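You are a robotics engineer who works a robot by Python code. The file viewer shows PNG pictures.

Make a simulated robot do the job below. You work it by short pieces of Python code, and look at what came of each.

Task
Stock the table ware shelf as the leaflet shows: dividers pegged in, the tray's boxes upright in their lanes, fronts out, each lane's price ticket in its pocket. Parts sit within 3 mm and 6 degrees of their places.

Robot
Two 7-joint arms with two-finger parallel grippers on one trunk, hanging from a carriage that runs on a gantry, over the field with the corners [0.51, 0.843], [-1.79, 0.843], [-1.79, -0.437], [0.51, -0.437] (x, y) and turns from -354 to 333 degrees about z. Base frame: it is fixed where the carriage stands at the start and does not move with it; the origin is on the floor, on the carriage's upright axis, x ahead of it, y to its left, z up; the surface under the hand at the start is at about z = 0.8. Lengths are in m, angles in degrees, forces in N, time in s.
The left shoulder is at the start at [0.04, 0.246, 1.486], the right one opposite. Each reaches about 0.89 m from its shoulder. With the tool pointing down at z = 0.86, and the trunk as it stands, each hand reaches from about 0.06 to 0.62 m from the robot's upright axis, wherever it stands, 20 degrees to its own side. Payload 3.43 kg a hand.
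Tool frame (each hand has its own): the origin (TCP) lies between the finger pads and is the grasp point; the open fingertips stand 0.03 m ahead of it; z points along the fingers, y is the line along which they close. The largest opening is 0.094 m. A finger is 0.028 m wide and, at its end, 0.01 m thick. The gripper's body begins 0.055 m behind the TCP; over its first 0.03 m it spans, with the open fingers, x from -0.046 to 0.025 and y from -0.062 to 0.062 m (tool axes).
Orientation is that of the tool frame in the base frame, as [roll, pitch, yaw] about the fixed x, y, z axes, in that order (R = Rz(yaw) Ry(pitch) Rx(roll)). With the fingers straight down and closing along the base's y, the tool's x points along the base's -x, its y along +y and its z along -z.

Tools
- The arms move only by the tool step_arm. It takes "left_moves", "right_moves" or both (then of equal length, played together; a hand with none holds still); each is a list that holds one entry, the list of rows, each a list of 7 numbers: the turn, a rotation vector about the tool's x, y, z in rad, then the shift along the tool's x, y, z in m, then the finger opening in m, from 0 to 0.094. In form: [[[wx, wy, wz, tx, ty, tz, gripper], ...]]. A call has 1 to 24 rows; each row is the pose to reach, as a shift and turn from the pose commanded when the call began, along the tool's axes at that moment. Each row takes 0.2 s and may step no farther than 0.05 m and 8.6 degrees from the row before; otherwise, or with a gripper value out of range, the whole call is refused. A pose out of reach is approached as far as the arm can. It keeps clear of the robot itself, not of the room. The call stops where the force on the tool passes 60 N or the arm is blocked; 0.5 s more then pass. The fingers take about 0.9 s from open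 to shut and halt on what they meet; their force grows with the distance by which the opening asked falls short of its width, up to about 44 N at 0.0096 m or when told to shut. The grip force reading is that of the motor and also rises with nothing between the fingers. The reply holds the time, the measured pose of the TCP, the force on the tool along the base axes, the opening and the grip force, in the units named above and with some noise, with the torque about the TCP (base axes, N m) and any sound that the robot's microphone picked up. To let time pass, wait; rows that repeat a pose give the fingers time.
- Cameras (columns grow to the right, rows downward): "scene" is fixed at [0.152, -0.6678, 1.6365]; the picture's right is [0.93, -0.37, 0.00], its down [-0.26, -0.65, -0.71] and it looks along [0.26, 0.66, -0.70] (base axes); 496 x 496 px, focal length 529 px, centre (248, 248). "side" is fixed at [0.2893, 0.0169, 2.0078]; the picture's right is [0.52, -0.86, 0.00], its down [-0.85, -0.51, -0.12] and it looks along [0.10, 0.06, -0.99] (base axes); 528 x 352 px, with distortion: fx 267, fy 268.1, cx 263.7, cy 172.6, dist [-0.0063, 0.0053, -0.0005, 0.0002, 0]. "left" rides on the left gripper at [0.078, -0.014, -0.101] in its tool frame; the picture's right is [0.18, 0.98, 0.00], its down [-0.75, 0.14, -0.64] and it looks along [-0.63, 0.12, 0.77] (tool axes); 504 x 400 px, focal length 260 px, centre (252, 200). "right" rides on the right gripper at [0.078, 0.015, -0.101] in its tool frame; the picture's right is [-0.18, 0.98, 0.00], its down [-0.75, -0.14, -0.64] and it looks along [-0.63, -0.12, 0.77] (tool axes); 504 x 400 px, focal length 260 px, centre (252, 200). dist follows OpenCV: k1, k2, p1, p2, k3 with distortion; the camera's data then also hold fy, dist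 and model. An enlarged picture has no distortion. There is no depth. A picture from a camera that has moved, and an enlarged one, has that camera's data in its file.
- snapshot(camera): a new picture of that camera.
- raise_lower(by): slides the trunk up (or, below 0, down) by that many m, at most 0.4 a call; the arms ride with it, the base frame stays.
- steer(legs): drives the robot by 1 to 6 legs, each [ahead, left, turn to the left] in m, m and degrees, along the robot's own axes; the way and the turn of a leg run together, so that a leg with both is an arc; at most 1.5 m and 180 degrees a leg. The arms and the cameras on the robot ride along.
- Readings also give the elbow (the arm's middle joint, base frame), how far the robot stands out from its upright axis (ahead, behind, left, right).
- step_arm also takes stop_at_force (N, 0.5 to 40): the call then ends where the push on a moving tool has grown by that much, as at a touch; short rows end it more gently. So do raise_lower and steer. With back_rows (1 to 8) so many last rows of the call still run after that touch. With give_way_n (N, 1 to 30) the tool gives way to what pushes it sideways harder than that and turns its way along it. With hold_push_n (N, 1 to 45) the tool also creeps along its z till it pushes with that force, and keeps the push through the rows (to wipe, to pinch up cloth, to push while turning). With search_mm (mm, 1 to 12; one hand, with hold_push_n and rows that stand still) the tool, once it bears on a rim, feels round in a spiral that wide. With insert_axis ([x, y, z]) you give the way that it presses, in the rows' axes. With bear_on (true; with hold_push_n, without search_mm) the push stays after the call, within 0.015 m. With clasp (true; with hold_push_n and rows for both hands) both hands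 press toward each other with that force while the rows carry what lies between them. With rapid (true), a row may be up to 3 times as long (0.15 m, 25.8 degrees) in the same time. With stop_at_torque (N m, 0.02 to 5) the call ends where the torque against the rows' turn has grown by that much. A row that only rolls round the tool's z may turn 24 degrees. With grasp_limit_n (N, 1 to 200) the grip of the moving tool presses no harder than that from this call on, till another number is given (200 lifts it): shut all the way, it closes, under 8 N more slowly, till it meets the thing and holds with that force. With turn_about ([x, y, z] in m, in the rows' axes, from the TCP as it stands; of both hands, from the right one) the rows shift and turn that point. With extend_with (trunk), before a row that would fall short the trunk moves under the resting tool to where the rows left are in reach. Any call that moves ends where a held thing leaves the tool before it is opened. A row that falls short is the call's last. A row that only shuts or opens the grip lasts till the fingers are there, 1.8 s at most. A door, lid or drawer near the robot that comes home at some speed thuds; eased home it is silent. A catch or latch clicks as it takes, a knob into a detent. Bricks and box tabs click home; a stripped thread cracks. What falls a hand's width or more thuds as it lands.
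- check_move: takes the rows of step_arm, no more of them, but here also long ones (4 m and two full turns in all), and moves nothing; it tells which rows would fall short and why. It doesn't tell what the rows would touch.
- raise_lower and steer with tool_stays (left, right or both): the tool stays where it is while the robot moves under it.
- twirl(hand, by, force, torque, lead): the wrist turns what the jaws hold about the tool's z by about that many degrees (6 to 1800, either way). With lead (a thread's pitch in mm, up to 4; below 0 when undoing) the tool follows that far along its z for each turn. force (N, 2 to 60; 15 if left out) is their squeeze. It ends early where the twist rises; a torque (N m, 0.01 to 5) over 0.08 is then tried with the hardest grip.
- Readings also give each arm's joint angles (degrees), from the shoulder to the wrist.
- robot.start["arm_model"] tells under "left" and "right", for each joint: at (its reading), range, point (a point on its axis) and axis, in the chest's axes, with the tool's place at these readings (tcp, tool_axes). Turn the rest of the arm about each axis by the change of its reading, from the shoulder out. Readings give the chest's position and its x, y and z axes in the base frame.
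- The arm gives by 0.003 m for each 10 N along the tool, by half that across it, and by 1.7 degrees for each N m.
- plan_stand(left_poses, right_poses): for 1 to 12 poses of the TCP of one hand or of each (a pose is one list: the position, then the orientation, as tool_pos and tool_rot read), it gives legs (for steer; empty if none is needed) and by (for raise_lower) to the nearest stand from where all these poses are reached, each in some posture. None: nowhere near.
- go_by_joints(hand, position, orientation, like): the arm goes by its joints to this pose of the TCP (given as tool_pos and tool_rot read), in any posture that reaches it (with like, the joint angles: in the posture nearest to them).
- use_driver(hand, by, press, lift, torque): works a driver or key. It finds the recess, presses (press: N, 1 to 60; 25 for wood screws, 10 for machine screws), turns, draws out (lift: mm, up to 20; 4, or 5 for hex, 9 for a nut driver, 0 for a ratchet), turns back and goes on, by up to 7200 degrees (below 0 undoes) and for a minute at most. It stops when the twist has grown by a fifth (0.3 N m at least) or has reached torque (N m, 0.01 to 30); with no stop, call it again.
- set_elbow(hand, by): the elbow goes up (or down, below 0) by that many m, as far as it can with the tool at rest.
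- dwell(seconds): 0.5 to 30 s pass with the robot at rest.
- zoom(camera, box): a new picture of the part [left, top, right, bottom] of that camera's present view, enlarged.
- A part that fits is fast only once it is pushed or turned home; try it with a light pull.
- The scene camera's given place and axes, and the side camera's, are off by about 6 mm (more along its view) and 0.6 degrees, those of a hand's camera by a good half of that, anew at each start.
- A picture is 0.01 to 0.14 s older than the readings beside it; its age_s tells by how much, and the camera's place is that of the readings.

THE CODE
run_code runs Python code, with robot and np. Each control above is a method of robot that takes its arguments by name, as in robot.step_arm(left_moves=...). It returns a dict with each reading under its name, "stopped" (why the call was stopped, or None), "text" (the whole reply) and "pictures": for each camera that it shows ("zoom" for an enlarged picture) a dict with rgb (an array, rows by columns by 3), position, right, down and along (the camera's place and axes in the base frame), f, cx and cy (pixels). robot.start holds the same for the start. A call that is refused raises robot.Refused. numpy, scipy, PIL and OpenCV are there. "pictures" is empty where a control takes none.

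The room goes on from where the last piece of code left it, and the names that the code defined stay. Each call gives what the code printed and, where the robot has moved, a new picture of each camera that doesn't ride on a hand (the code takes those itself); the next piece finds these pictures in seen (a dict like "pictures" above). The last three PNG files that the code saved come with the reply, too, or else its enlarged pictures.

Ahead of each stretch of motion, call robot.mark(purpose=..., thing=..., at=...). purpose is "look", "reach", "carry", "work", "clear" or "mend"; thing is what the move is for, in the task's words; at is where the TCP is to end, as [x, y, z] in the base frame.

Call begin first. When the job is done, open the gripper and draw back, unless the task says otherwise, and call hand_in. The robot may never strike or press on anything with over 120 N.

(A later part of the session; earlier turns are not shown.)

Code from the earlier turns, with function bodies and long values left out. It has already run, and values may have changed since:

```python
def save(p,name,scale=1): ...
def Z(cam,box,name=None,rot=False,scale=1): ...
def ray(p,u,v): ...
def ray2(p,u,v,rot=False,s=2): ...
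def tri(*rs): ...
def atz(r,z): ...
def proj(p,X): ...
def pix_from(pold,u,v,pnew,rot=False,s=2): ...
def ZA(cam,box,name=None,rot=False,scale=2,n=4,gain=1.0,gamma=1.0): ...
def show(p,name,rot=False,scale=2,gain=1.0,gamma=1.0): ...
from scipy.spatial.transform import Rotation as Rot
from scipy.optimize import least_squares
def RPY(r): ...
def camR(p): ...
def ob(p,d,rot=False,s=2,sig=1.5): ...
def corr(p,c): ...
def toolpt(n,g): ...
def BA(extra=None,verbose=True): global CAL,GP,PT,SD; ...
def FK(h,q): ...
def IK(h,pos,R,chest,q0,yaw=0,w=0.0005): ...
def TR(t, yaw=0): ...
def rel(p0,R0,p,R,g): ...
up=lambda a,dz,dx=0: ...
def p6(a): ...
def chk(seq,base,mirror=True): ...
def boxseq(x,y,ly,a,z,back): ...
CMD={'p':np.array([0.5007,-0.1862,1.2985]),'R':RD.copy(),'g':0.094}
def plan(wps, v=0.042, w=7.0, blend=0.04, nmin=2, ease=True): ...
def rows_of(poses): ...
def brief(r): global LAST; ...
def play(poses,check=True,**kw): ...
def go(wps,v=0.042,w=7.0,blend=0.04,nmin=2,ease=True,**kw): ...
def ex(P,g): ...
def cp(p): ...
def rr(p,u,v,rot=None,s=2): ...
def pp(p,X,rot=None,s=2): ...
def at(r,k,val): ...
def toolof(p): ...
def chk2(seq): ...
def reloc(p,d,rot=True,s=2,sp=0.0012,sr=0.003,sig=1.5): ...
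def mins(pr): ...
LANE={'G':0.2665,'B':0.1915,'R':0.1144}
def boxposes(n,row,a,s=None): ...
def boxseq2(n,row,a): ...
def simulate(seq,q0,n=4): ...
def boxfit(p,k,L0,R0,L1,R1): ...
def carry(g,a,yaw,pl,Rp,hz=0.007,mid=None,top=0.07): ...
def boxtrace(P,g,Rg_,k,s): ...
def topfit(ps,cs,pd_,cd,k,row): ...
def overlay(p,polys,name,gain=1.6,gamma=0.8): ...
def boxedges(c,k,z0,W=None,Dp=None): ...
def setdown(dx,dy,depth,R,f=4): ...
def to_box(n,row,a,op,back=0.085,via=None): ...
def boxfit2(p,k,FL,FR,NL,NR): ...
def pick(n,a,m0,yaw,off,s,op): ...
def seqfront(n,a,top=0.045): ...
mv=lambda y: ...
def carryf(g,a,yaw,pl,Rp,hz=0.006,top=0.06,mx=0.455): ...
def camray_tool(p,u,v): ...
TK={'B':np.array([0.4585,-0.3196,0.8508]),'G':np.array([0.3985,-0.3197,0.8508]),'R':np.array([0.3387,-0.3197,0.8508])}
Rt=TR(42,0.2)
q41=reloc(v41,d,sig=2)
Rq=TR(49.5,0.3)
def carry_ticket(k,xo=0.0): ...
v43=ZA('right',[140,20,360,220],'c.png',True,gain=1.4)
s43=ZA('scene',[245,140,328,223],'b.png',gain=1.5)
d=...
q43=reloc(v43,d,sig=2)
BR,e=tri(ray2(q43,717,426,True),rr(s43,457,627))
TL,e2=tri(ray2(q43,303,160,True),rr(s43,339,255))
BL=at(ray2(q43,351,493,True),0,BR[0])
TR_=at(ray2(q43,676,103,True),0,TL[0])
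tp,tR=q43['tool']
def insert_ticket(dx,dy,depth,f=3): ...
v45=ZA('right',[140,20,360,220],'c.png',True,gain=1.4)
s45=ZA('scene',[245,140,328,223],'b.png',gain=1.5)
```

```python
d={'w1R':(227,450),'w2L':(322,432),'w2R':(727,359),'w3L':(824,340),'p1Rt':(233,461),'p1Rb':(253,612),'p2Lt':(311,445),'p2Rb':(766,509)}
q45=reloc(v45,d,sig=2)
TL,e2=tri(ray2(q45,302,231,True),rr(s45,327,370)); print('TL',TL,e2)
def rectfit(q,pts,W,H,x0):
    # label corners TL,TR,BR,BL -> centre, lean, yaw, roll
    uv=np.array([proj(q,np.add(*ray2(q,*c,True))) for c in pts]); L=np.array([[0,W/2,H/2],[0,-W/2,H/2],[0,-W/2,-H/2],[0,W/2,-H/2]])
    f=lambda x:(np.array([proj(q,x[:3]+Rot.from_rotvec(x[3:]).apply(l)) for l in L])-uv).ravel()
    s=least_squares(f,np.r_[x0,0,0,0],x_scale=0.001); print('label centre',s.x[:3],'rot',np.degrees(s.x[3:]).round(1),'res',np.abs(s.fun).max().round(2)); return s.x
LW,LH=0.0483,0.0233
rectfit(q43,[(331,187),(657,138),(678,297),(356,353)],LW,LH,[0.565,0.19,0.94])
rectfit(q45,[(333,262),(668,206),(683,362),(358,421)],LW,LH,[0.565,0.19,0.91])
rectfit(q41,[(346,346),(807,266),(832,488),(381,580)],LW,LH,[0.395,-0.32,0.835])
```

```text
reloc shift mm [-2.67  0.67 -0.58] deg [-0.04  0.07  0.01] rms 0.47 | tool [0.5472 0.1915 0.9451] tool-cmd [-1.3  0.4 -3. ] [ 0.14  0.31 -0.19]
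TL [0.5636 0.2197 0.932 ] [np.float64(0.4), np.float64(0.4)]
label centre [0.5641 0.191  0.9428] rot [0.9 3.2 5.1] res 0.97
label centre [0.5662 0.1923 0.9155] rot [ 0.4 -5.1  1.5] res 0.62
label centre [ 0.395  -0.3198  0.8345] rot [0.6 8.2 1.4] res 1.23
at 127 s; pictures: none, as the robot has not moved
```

```python
tp,tR=q45['tool']; ap=tp+tR@[-0.0127,0,0.0327]; print('apex now',ap)
b=CMD['p'].copy(); dz=0.9288-ap[2]; dxe=0.5705-ap[0]
robot.mark(purpose='mend',thing='blue price ticket',at=list(map(float,b+[dxe,0,dz])))
r=play([(b+[-0.010,0,0.002],Rq,0.064),(b+[-0.021,0,0.0],Rq,0.064),(b+[-0.023,0,dz],Rq,0.028),(b+[-0.023,0,dz],Rq,0.028)],check=False)
xs=[-0.019,-0.015,dxe-0.003,dxe-0.0015,dxe]
r=play([(b+[x,0,dz],Rq,0.028) for x in xs],check=False,stop_at_force=2.5)
v46=ZA('right',[140,20,360,220],'c.png',True,gain=1.4)
s46=ZA('scene',[245,140,328,223],'b.png',gain=1.5)
```

```text
apex now [0.5802 0.1916 0.9334]
t 128.7 stop None pos [0.526, 0.1912, 0.9408] rot [179.6, 49.3, 180.0] F [-0.4, 0.3, 0.3] T [0.0, -0.02, -0.03] gap 0.0552 gf 0.1
   cmd [0.5255 0.1911 0.9435] err mm [ 0.5  0.1 -2.7] deg [0.26 0.2  0.  ] q [17.7, 41.0, -78.3, 97.1, 34.8, -45.7, 53.9] chest [0.0798, 0.377, 1.4904]
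    ["right joints allow a turn about the tool's z of: [180.0, -290.0]"]
t 130.7 stop stopped in row 5 (right hand): the force on the tool changed by as much as was asked; the commanded pose now lies on the row's line, as far along as the tool got pos [0.5385, 0.1912, 0.941] rot [179.7, 49.3, -179.9] F [0.5, 0.3, -0.4] T [-0.01, -0.01, 0.01] gap 0.0279 gf 0.1
   cmd [0.5385 0.1912 0.941 ] err mm [0. 0. 0.] deg [0.19 0.2  0.03] q [18.4, 40.4, -76.9, 95.8, 32.2, -45.6, 55.0] chest [0.0798, 0.377, 1.4904]
    ["right joints allow a turn about the tool's z of: [180.0, -290.0]", "stopped in row 5 (right hand): the force on the tool changed by as much as was asked; the commanded pose now lies on the row's line, as far along as the tool got"]
at 131 s; pictures: scene, side, c.png, b.png
```

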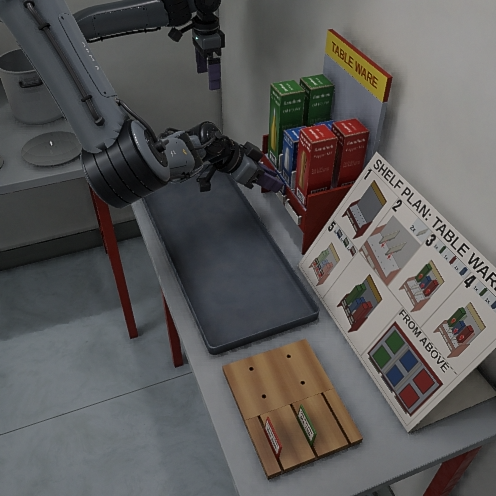

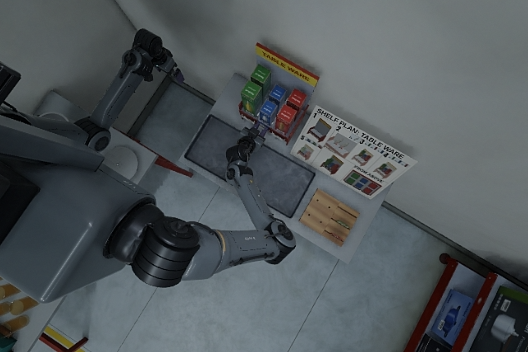

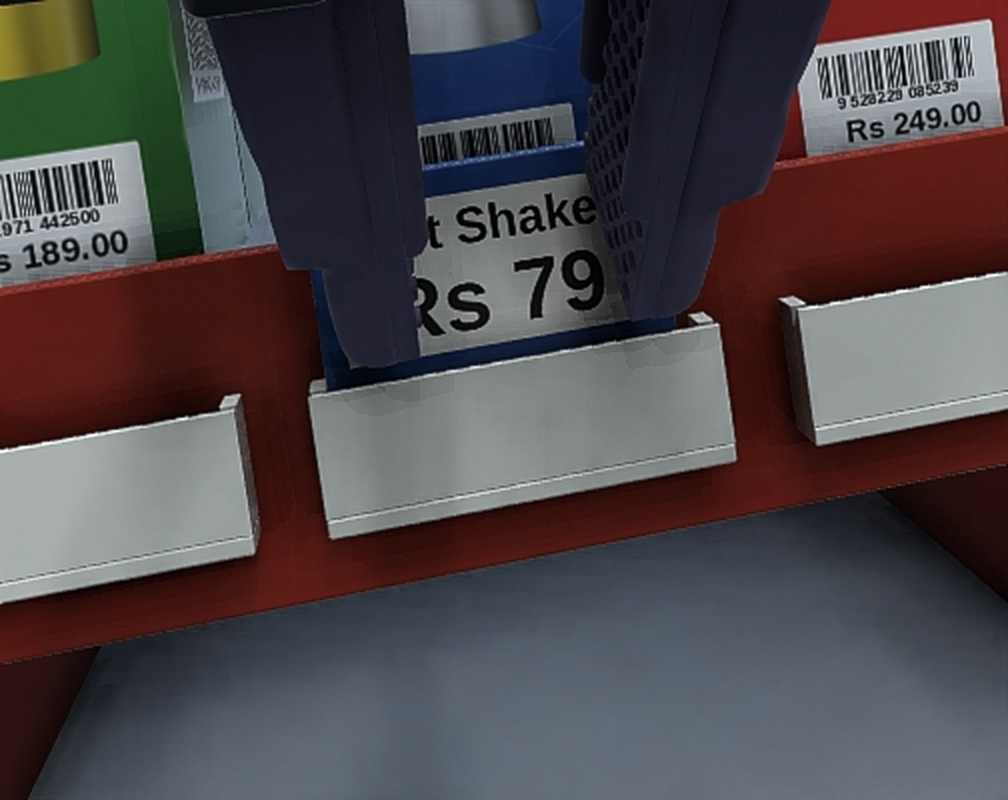

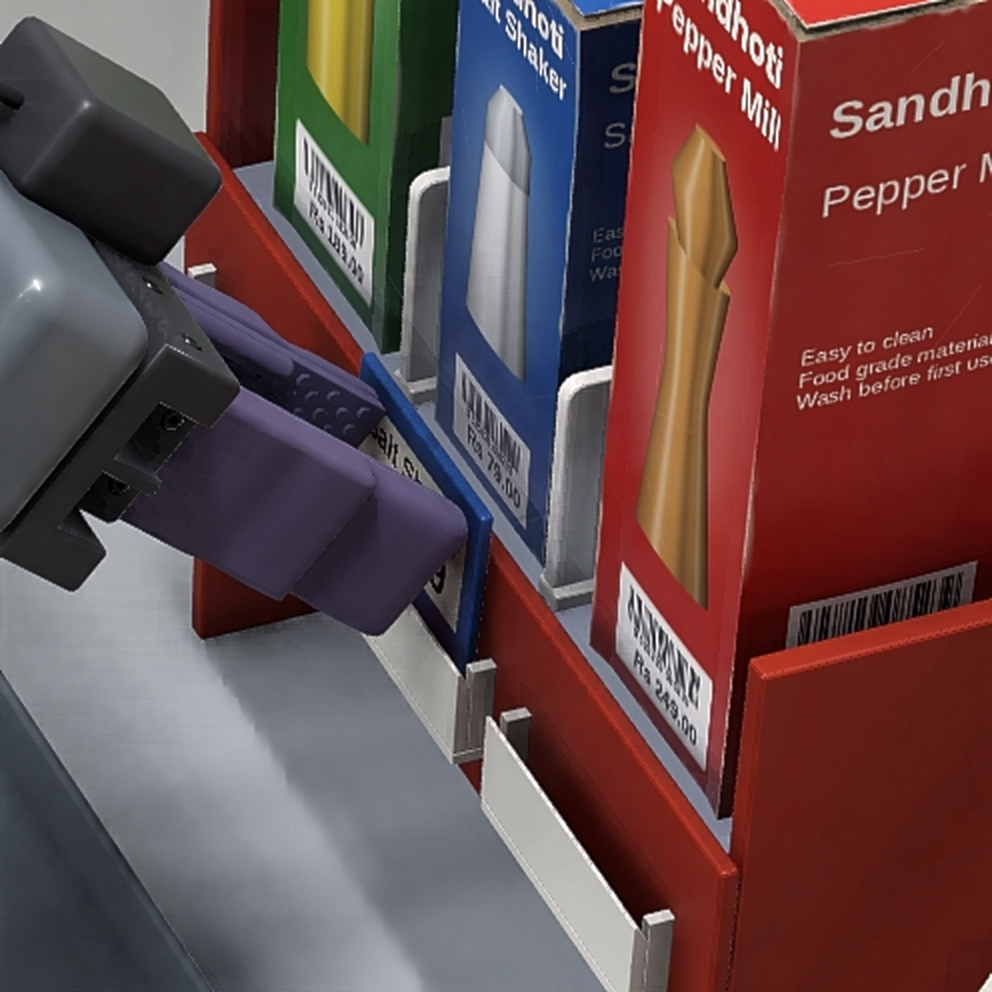

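```python
CMD['p']=np.array([0.5383,0.1911,0.9435])
for n,q in [('top front',(481,521)),('top back',(492,516)),('mouth front',(464,668)),('mouth back',(475,660))]: print(n,at(rr(s46,*q),1,0.1645))
print('top left front',at(rr(s46,362,358),1,0.2195))
tkoff=np.array([-0.0243,0,0.0080])
gT=TK['G']+tkoff+[0.0025,-0.0006,0.003]
robot.mark(purpose='reach',thing='green price ticket',at=list(map(float,gT)))
def to_ticket(gT):
    p1=CMD['p']+[-0.045,0,0.025]
    return plan([(p1,Rq,CMD['g']),(np.array([0.42,-0.05,0.985]),TR(45),0.072),(gT-Rt[:,2]*0.09,Rt,0.072),(gT-Rt[:,2]*0.035,Rt,0.072)],blend=[0.025,0.1,0.03],v=0.044)
r=play(to_ticket(gT)); print(r['right_elbow'])
v47=ZA('right',[110,0,390,230],'c.png',True,gain=1.3)
s47=ZA('scene',[245,140,328,223],'b.png',gain=1.5)
d47=ZA('side',[232,88,292,140],'a.png',gain=1.6)
```

```text
top front [0.5707 0.1645 0.9331]
top back [0.5729 0.1645 0.9336]
mouth front [0.5693 0.1645 0.899 ]
mouth back [0.5715 0.1645 0.9003]
top left front [0.5708 0.2195 0.9326]
t 134.4 stop None pos [0.3527, -0.3193, 0.8859] rot [179.9, 41.8, -179.8] F [-0.4, 0.7, -0.5] T [-0.01, -0.01, 0.0] gap 0.0721 gf 0.1
   cmd [ 0.3533 -0.3204  0.8878] err mm [-0.6  1.1 -1.9] deg [0.07 0.2  0.07] q [3.2, 67.5, -81.9, 48.0, 33.0, 18.4, 97.9] chest [0.0798, 0.377, 1.4904]
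    ["right joints allow a turn about the tool's z of: [350.0, -300.0]"]
[0.134, -0.1692, 1.3313]
at 134 s; pictures: scene, side, c.png, b.png, a.png
```

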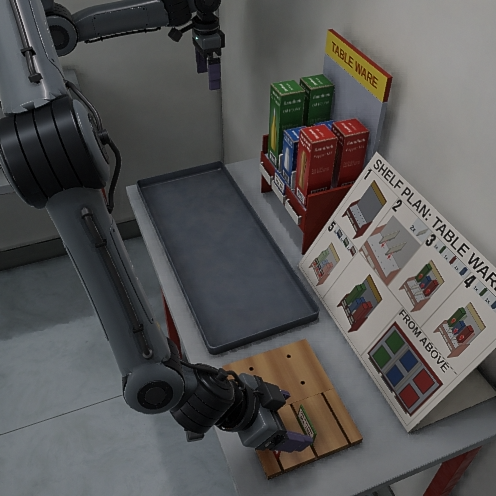

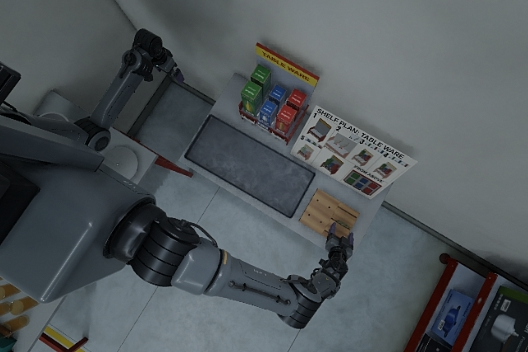

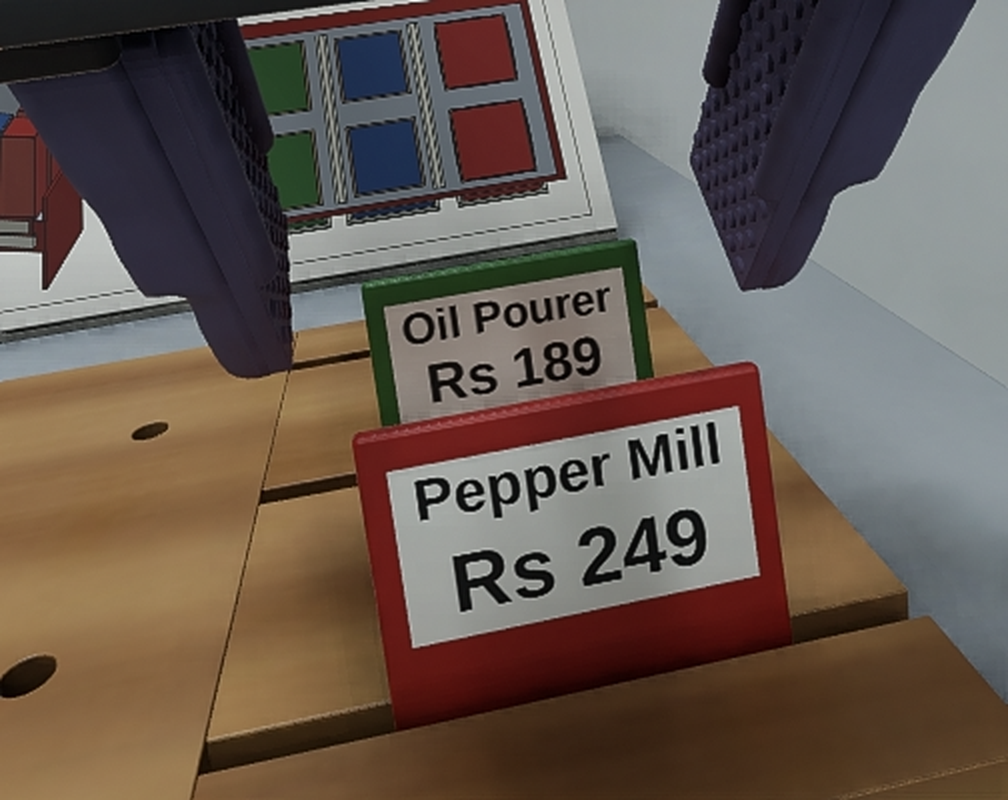

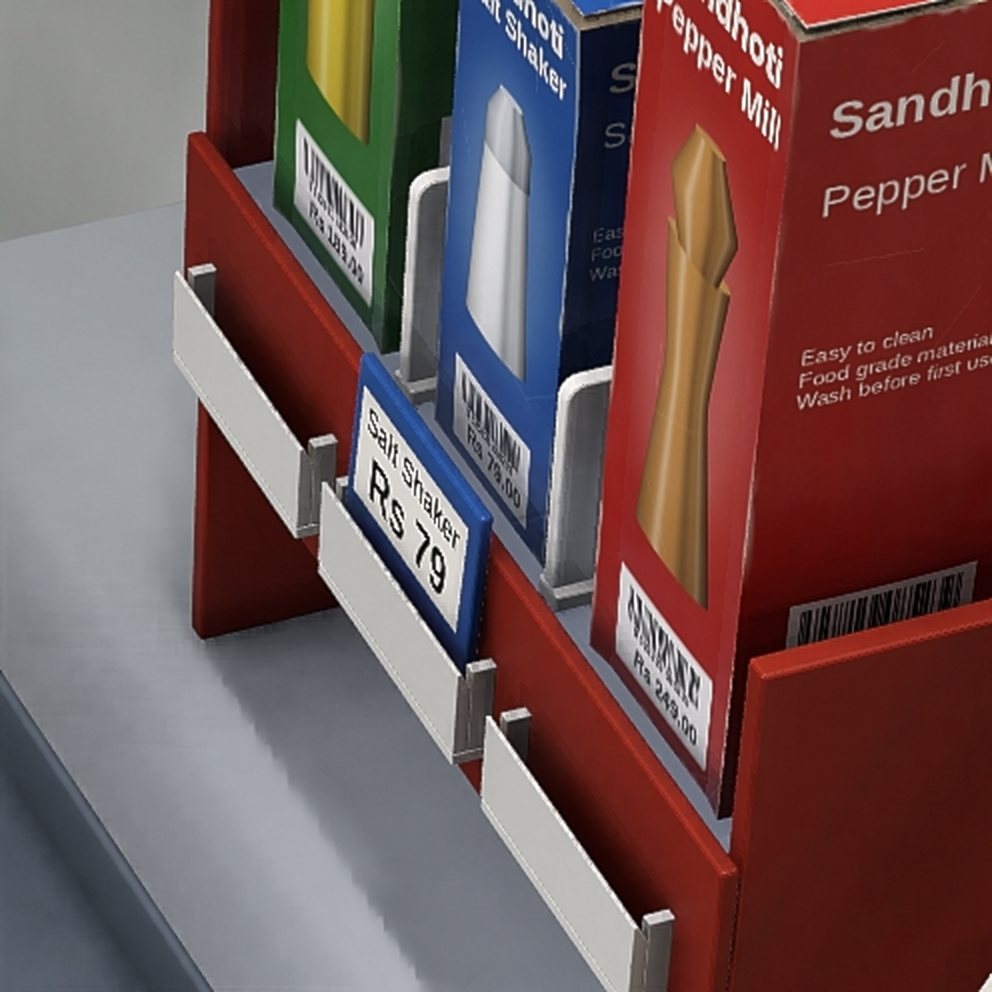

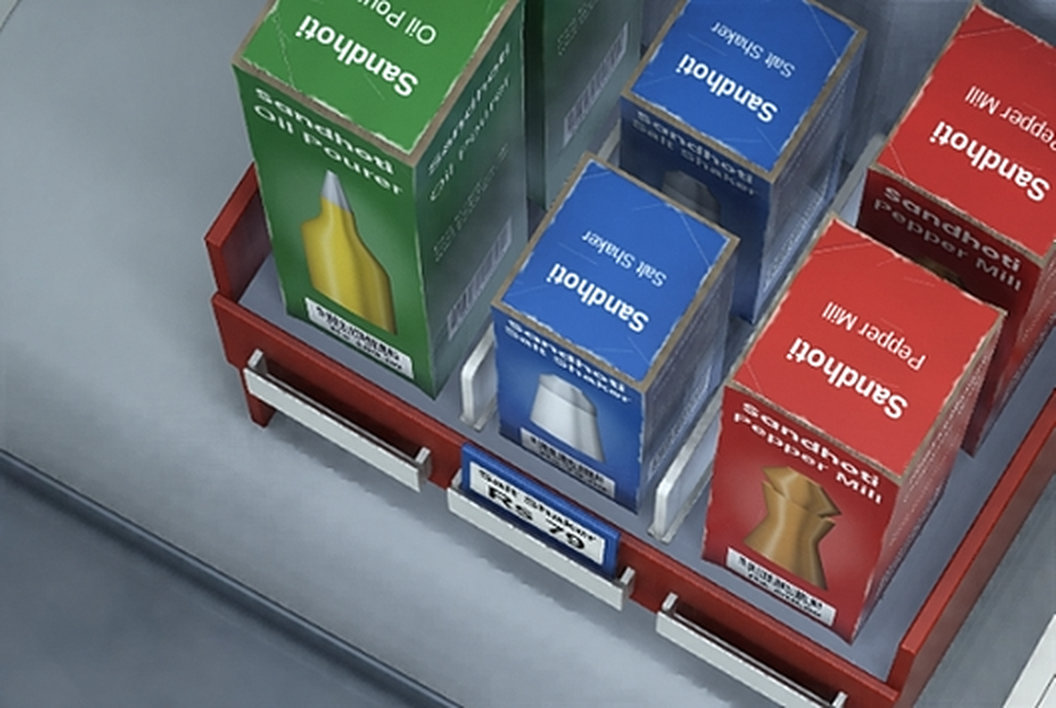

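```python
d={'lR1':(387,472),'lR2':(739,406),'lR3':(760,575),'lR4':(413,648),'lG1':(384,307),'lG2':(622,267),'sl2b':(262,490),'sl2a':(259,504),'sl1b':(206,740),'sl1a':(198,775),'se1b':(907,592),'se1a':(929,617)}
q47=reloc(v47,d,sig=2); off=q47['tool'][0]-CMD['p']
e1,e2=at(ray2(q47,363,292,True),0,0.397),at(ray2(q47,637,247,True),0,0.397); print('green edges',e1,e2)
tkoff=np.array([-0.0246,0,0.0086])
gT=TK['G']+tkoff-off; print(gT)
r=go([(gT,Rt,0.070)],v=0.018)
v48=ZA('right',[110,0,390,230],'c.png',True,gain=1.3)
s48=ZA('scene',[262,378,352,468],'b.png',gain=1.4)
```

```text
reloc shift mm [-0.45 -0.44  0.52] deg [-0.09  0.08  0.03] rms 1.49 | tool [ 0.3517 -0.3184  0.8854] tool-cmd [-1.6  1.9 -2.4] [-0.03  0.29 -0.1 ]
green edges [ 0.397  -0.2921  0.8497] [ 0.397  -0.3473  0.8496]
[ 0.3755 -0.3216  0.8618]
t 135.7 stop None pos [0.3739, -0.3217, 0.8581] rot [179.9, 41.9, -179.8] F [-1.0, 0.5, 0.5] T [-0.02, -0.01, -0.04] gap 0.0721 gf 0.1
   cmd [ 0.3755 -0.3216  0.8618] err mm [-1.6 -0.1 -3.7] deg [0.07 0.1  0.07] q [6.1, 58.9, -79.8, 34.5, 29.8, 24.4, 97.3] chest [0.0798, 0.377, 1.4904]
    ["right joints allow a turn about the tool's z of: [180.0, -300.0]"]
at 136 s; pictures: scene, side, c.png, b.png
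```

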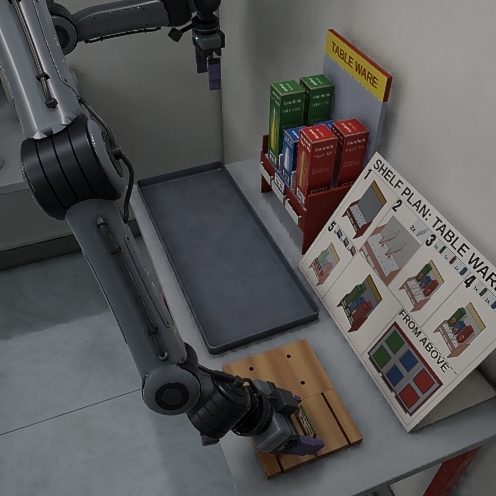

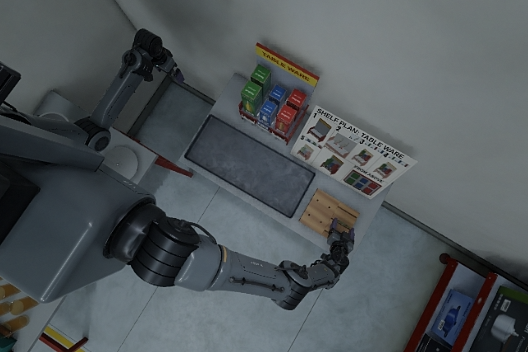

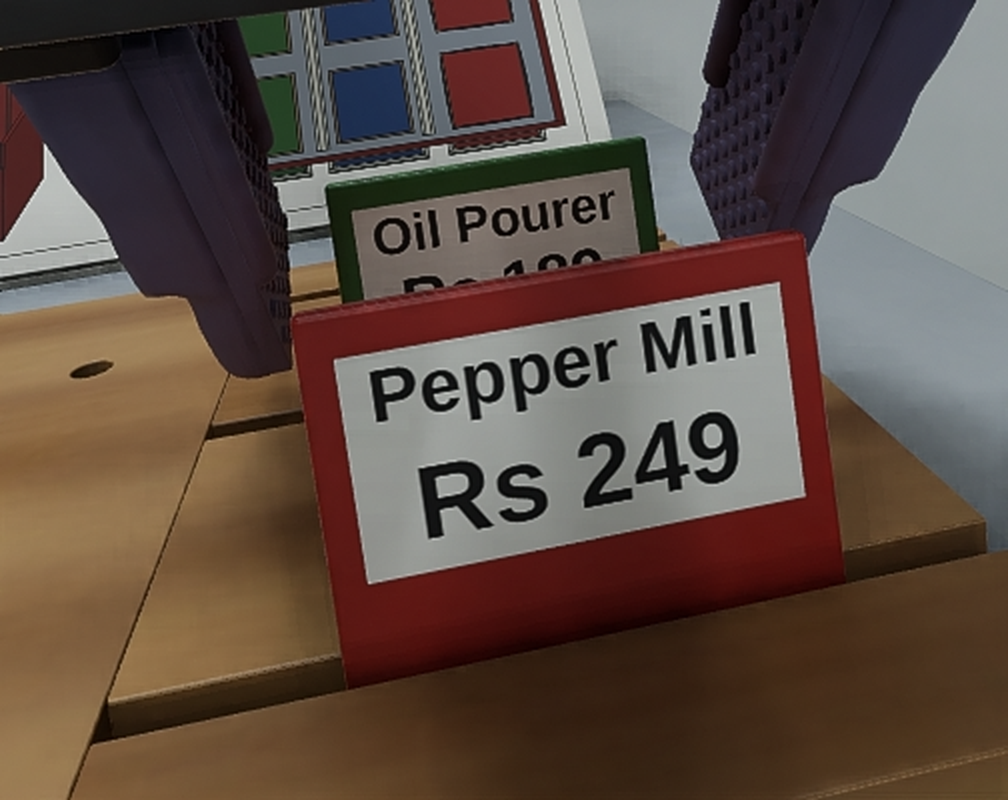

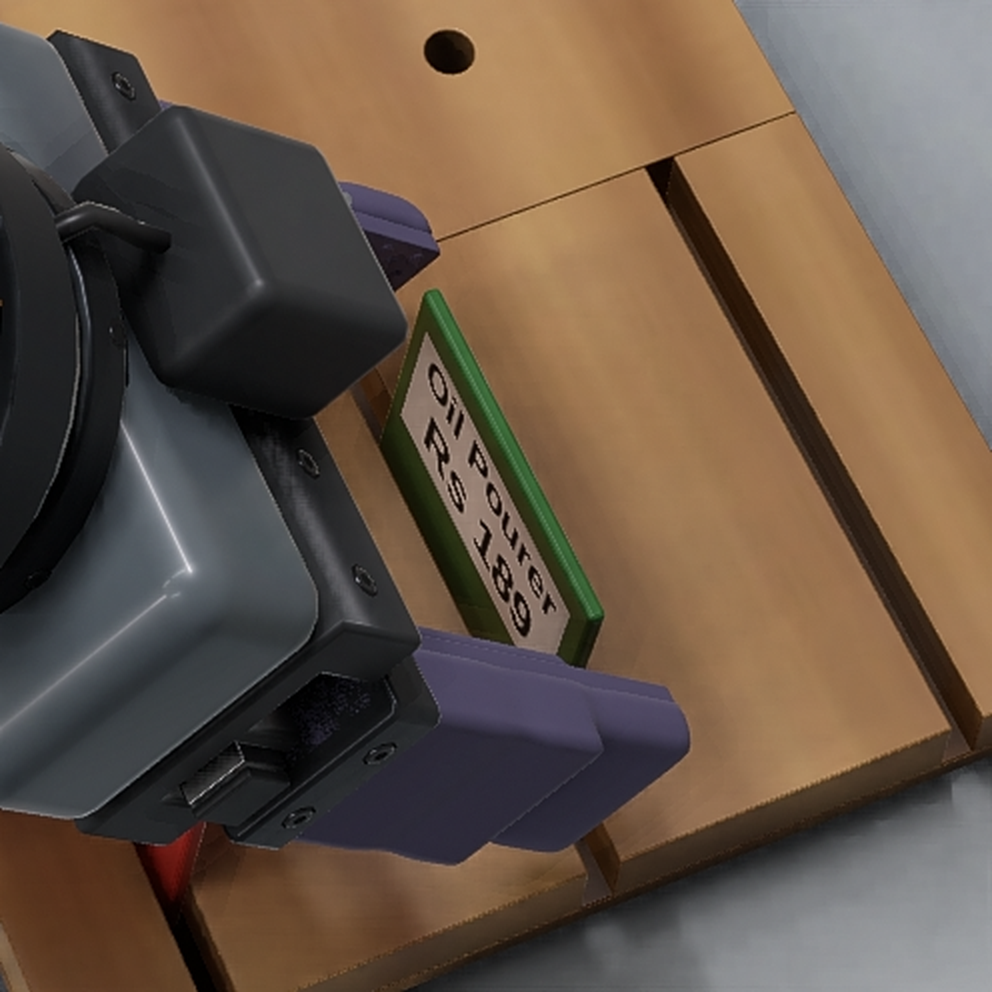

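```python
d={'lR1':(334,359),'lR2':(779,282),'lR3':(805,496),'lR4':(368,584),'lG1':(351,211),'lG2':(628,168),'sl2b':(210,426),'sl2a':(205,440),'sl1b':(109,702),'sl1a':(92,744),'se1b':(986,520)}
q48=reloc(v48,d,sig=2); tp,tR=q48['tool']
ap=at(rr(s48,663,687),1,tp[1]-0.037); print('apex by scene',ap-TK['G'],'by model',tp+tR@[-0.0127,0,0.0327]-TK['G'])
assert 0.0045<(ap-TK['G'])[0]<0.010
r=play([(CMD['p'].copy(),Rt,0.0)],check=False,grasp_limit_n=16)
assert 0.052<r['right_finger_gap']<0.058
Rq=TR(45.5,0.3)
def carry_ticket(k,hx,hz):
    b=CMD['p'].copy(); u=np.array([0.103,0,0.995])
    hv=np.array([hx,LANE[k]-0.0005,hz])
    robot.mark(purpose='carry',thing={'B':'blue','G':'green','R':'red'}[k]+' price ticket',at=[0.55,LANE[k],0.95])
    P=plan([(b+u*0.075,Rt,0.0),(np.array([0.45,(b[1]+hv[1])/2,0.99]),Rq,0.0),(hv+[-0.035,-0.005,0.012],Rq,0.0),(hv,Rq,0.0)],blend=[0.04,0.1,0.025],v=0.04)
    P=[(b+u*0.004,Rt,0.0),(b+u*0.012,Rt,0.0)]+[q for q in P if np.linalg.norm(q[0]-b)>0.016]
    print(len(P)); return P
r=play(carry_ticket('G',0.547,0.9685)); print(r['right_elbow'])
v49=ZA('right',[140,20,360,220],'c.png',True,gain=1.4)
s49=ZA('scene',[232,122,315,205],'b.png',gain=1.5)
```

```text
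reloc shift mm [-1.16 -0.67 -1.03] deg [ 0.04  0.13 -0.09] rms 2.04 | tool [ 0.373  -0.3204  0.86  ] tool-cmd [-2.5  1.2 -1.8] [ 0.05  0.29 -0.05]
apex by scene [ 0.006  -0.0377 -0.0066] by model [ 0.0057 -0.0006 -0.0068]
t 137.8 stop None pos [0.3739, -0.322, 0.8583] rot [179.9, 41.9, -179.9] F [0.4, 0.1, 0.5] T [0.0, 0.03, 0.05] gap 0.0551 gf 13.5
   cmd [ 0.3755 -0.3216  0.8618] err mm [-1.6 -0.4 -3.5] deg [ 0.07  0.1  -0.03] q [6.1, 58.9, -79.8, 34.5, 29.8, 24.4, 97.3] chest [0.0798, 0.377, 1.4904]
    ['right_mean force: [-0.03, -0.06, 0.01]', "right joints allow a turn about the tool's z of: [180.0, -300.0]"]
21
t 142.4 stop None pos [0.5483, 0.2649, 0.965] rot [-179.9, 45.1, -179.7] F [-0.1, -0.2, 0.8] T [0.0, 0.01, -0.01] gap 0.0551 gf 13.4
   cmd [0.547  0.266  0.9685] err mm [ 1.3 -1.1 -3.5] deg [-0.07  0.4  -0.07] q [23.5, 32.4, -78.7, 96.6, 29.5, -57.6, 54.4] chest [0.0804, 0.3757, 1.4895]
    ["right joints allow a turn about the tool's z of: [180.0, -340.0]"]
[0.2438, -0.0261, 1.2138]
at 142 s; pictures: scene, side, c.png, b.png
```

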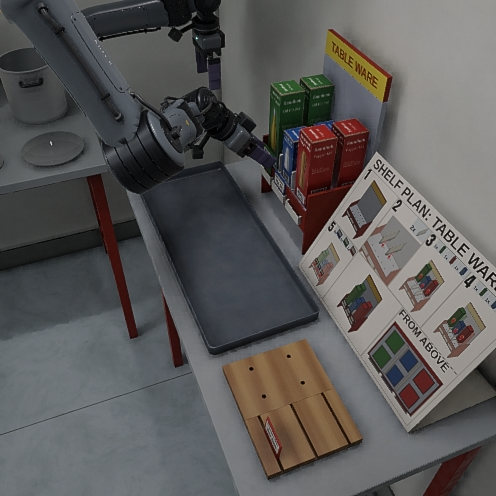

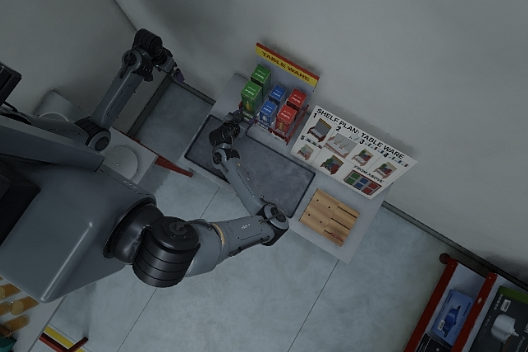

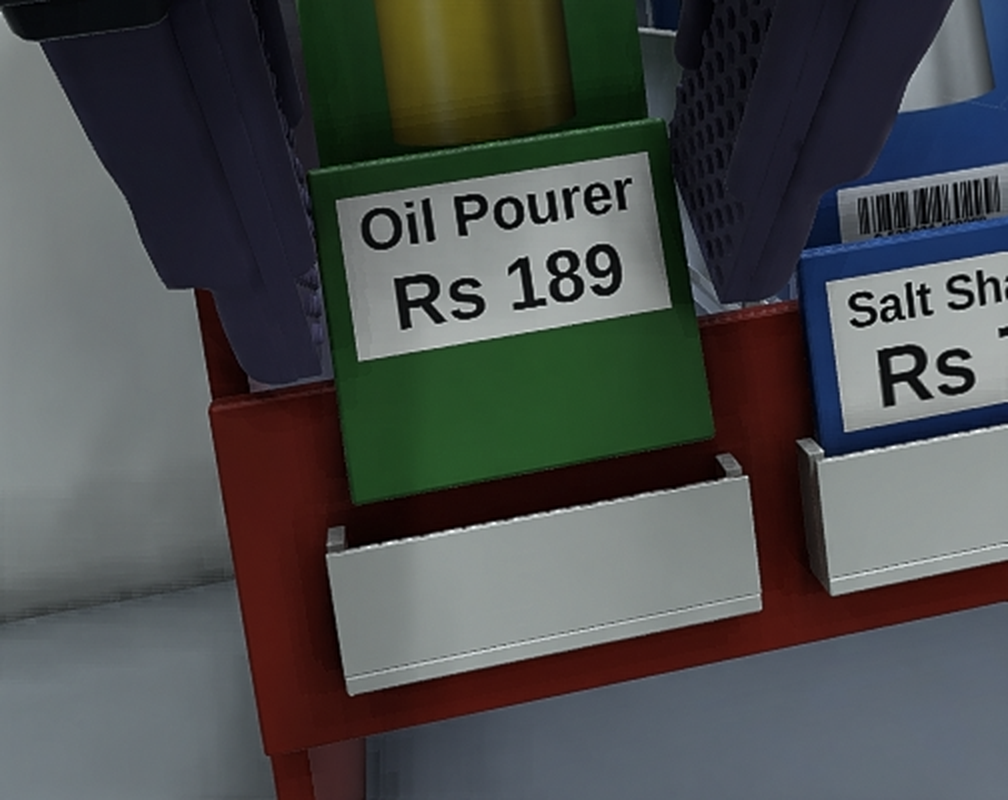

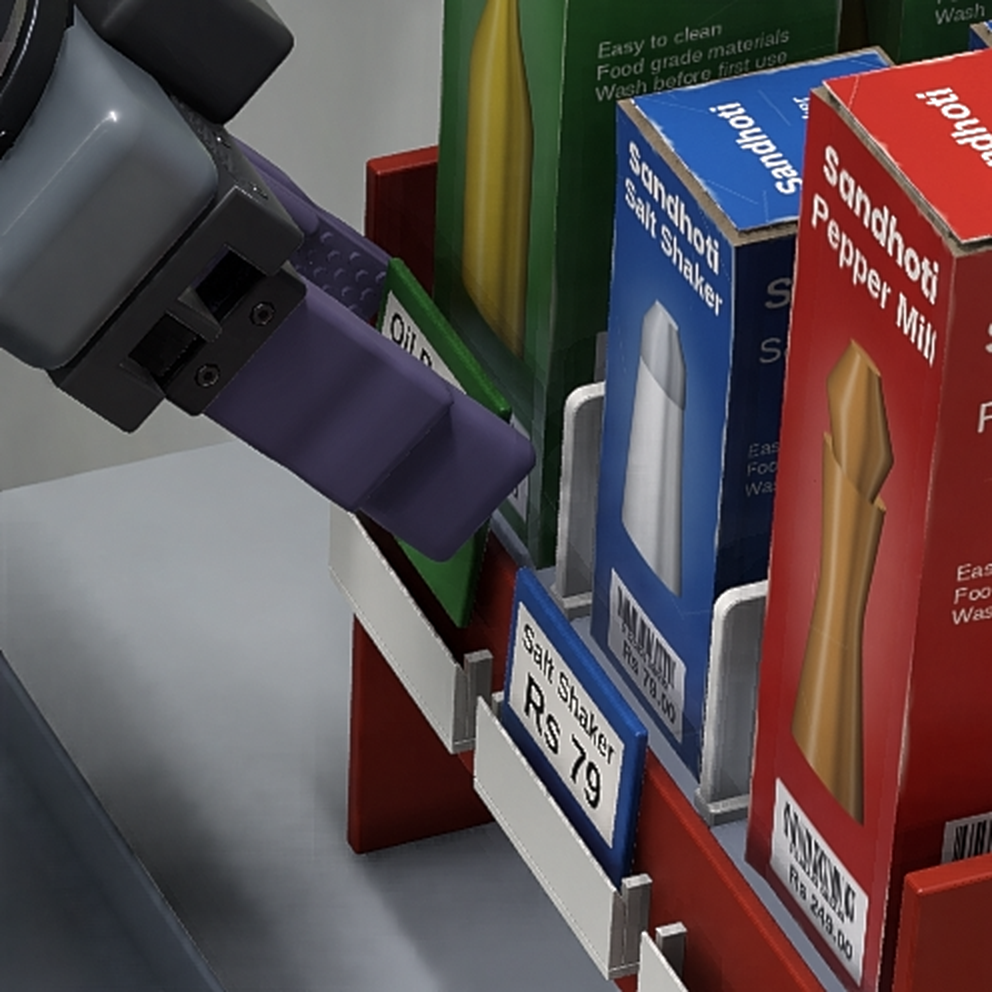

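```python
d={'w1L':(336,537),'w1R':(727,463),'w2L':(809,447),'p1Lt':(326,553),'p1Rt':(748,476),'p1Rb':(761,610),'p2Lt':(820,459)}
q49=reloc(v49,d,sig=2)
def ticketfit(q,s,hBR,hBL,hTL,hTR,sBR,sTL,inner):
    BR,e=tri(ray2(q,*hBR,True),rr(s,*sBR)); TL,e2=tri(ray2(q,*hTL,True),rr(s,*sTL))
    BL=at(ray2(q,*hBL,True),0,BR[0]); TR_=at(ray2(q,*hTR,True),0,TL[0])
    print('BR',BR,e,'BL',BL,'TL',TL,e2,'TR',TR_,'lean',np.degrees(np.arctan2(TL[0]-BR[0],TL[2]-BR[2])).round(1))
    yi=[at(ray2(q,*c,True),2,0.902)[1] for c in inner]; tp,tR=q['tool']; ap=tp+tR@[-0.0127,0,0.0327]
    print('slot y',np.round(yi,4),'dy',round(np.mean(yi)-(BR[1]+BL[1])/2,4),'apex',ap)
    return BR,TL,np.mean(yi)-(BR[1]+BL[1])/2,ap
BR,TL,dy,ap=ticketfit(q49,s49,(714,436),(354,504),(307,174),(666,121),(459,627),(388,263),[(345,536),(718,465)])
print('top right front by scene',at(rr(s49,502,420),1,BR[1]))
```

```text
reloc shift mm [-0.37  0.75 -1.12] deg [0.03 0.06 0.03] rms 0.92 | tool [0.5469 0.2658 0.9645] tool-cmd [-0.1 -0.2 -4. ] [-0.13  0.32 -0.21]
BR [0.5677 0.2382 0.9081] [np.float64(0.1), np.float64(0.1)] BL [0.5677 0.2931 0.908 ] TL [0.5742 0.2932 0.9561] [np.float64(0.1), np.float64(0.1)] TR [0.5742 0.2382 0.9561] lean 7.7
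slot y [0.2954 0.2374] dy 0.0007 apex [0.579  0.2658 0.9504]
top right front by scene [0.5748 0.2382 0.9544]
at 142 s; pictures: none, as the robot has not moved
```

```python
def turn_insert(q,BR,dang,xb,dy,depth,t0,f=3):
    global Rq
    tp=q['tool'][0]; B=np.array([BR[0]+0.0015,tp[1],BR[2]]); b=CMD['p'].copy(); zr0=LAST['right_tool_pos'][2]
    def pose(s,dz):
        dR=Rot.from_euler('y',-dang*s,degrees=True).as_matrix()
        return (b+(dR@(tp-B)-(tp-B))+np.array([(xb-B[0])*s,dy*s,-dz]),TR(t0+dang*s,0.3),0.0)
    P=[pose(0.35,0.0005),pose(0.75,0.001),pose(1,0.002),pose(1,0.004)]+[pose(1,dz) for dz in np.linspace(0.007,depth,5)]
    r=play(P,stop_at_force=f,check=True); Rq=P[-1][1]
    if r['stopped']: CMD['p']=np.array([P[-1][0][0],P[-1][0][1],b[2]+r['right_tool_pos'][2]-zr0])
    return r
r=turn_insert(q49,BR,5.5,0.5707,dy,0.0205,45.5)
v50=ZA('right',[140,20,360,220],'c.png',True,gain=1.4)
s50=ZA('scene',[232,122,315,205],'b.png',gain=1.5)
```

```text
t 144.7 stop None pos [0.5448, 0.2664, 0.9425] rot [-180.0, 50.9, -179.8] F [-0.7, -0.4, 1.0] T [0.01, 0.01, 0.02] gap 0.0551 gf 12.9
   cmd [0.5432 0.2667 0.9456] err mm [ 1.6 -0.3 -3.1] deg [-0.   0.1 -0.1] q [24.5, 30.0, -86.5, 90.1, 41.3, -50.9, 52.3] chest [0.0793, 0.3769, 1.4919]
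    ["right joints allow a turn about the tool's z of: [180.0, -330.0]"]
at 145 s; pictures: scene, side, c.png, b.png
```

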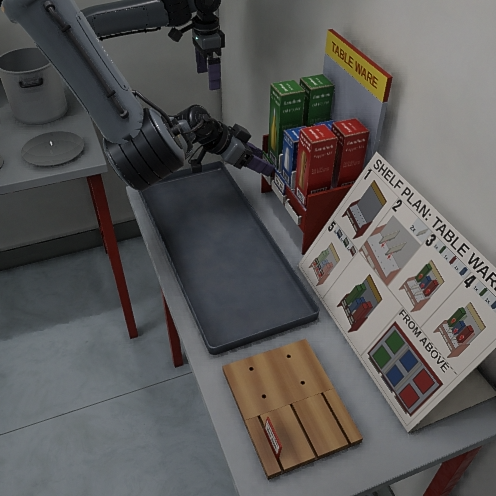

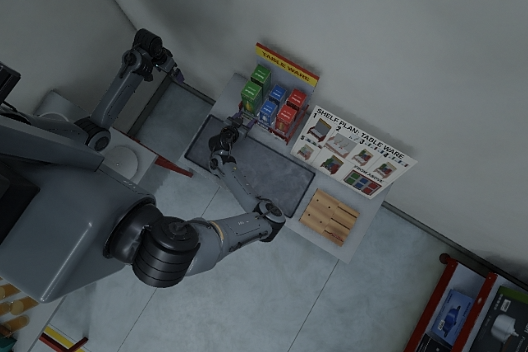

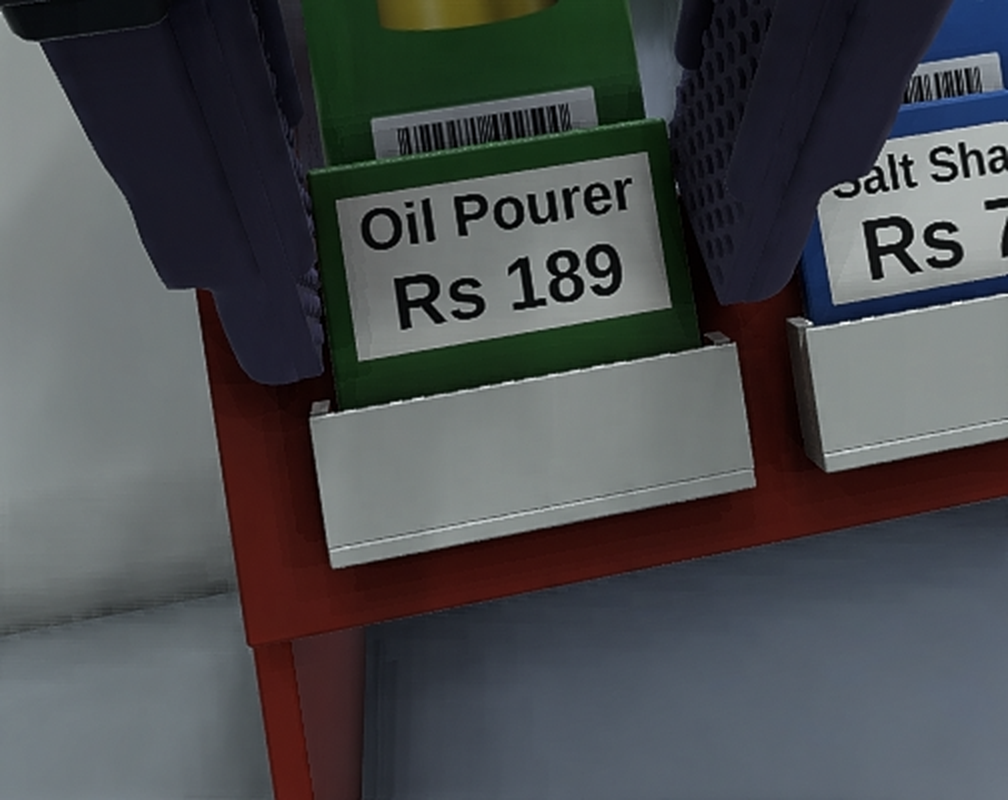

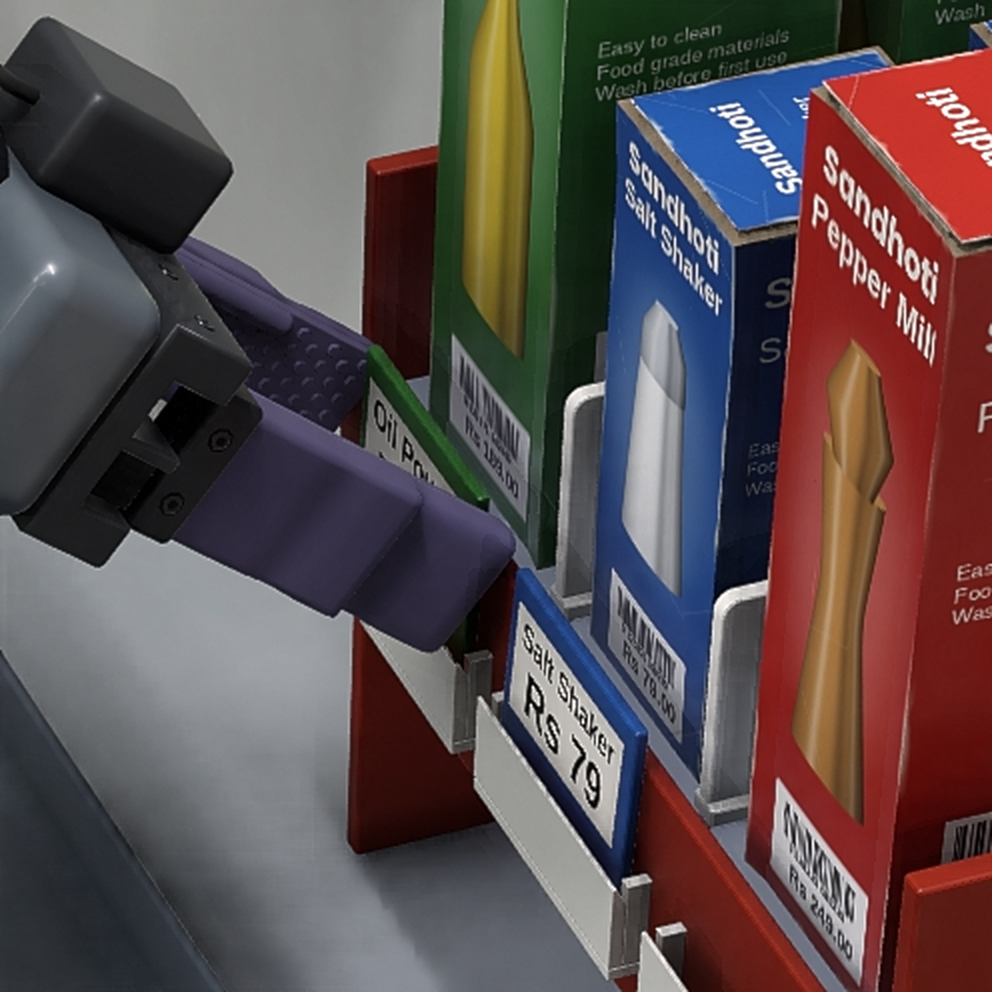

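```python
print('top left front',at(rr(s50,367,352),1,0.2939))
robot.mark(purpose='clear',thing='green price ticket',at=list(map(float,CMD['p']+[-0.045,0,0.025])))
r=play([(CMD['p'].copy(),Rq,0.0625)],check=False)
v51=ZA('right',[140,20,360,220],'c.png',True,gain=1.4)
s51=ZA('scene',[232,122,315,205],'b.png',gain=1.5)
```

```text
top left front [0.5706 0.2939 0.9358]
t 145.5 stop None pos [0.5448, 0.2664, 0.9424] rot [-180.0, 50.9, -179.8] F [0.9, 0.6, -0.1] T [0.0, 0.0, 0.01] gap 0.0622 gf 0.1
   cmd [0.5432 0.2667 0.9456] err mm [ 1.6 -0.3 -3.2] deg [-0.   0.1 -0.1] q [24.5, 30.0, -86.5, 90.1, 41.3, -50.9, 52.3] chest [0.0793, 0.3769, 1.4919]
    ['right_mean force: [0.29, -0.26, -0.06]', "right joints allow a turn about the tool's z of: [180.0, -330.0]"]
at 146 s; pictures: scene, side, c.png, b.png
```

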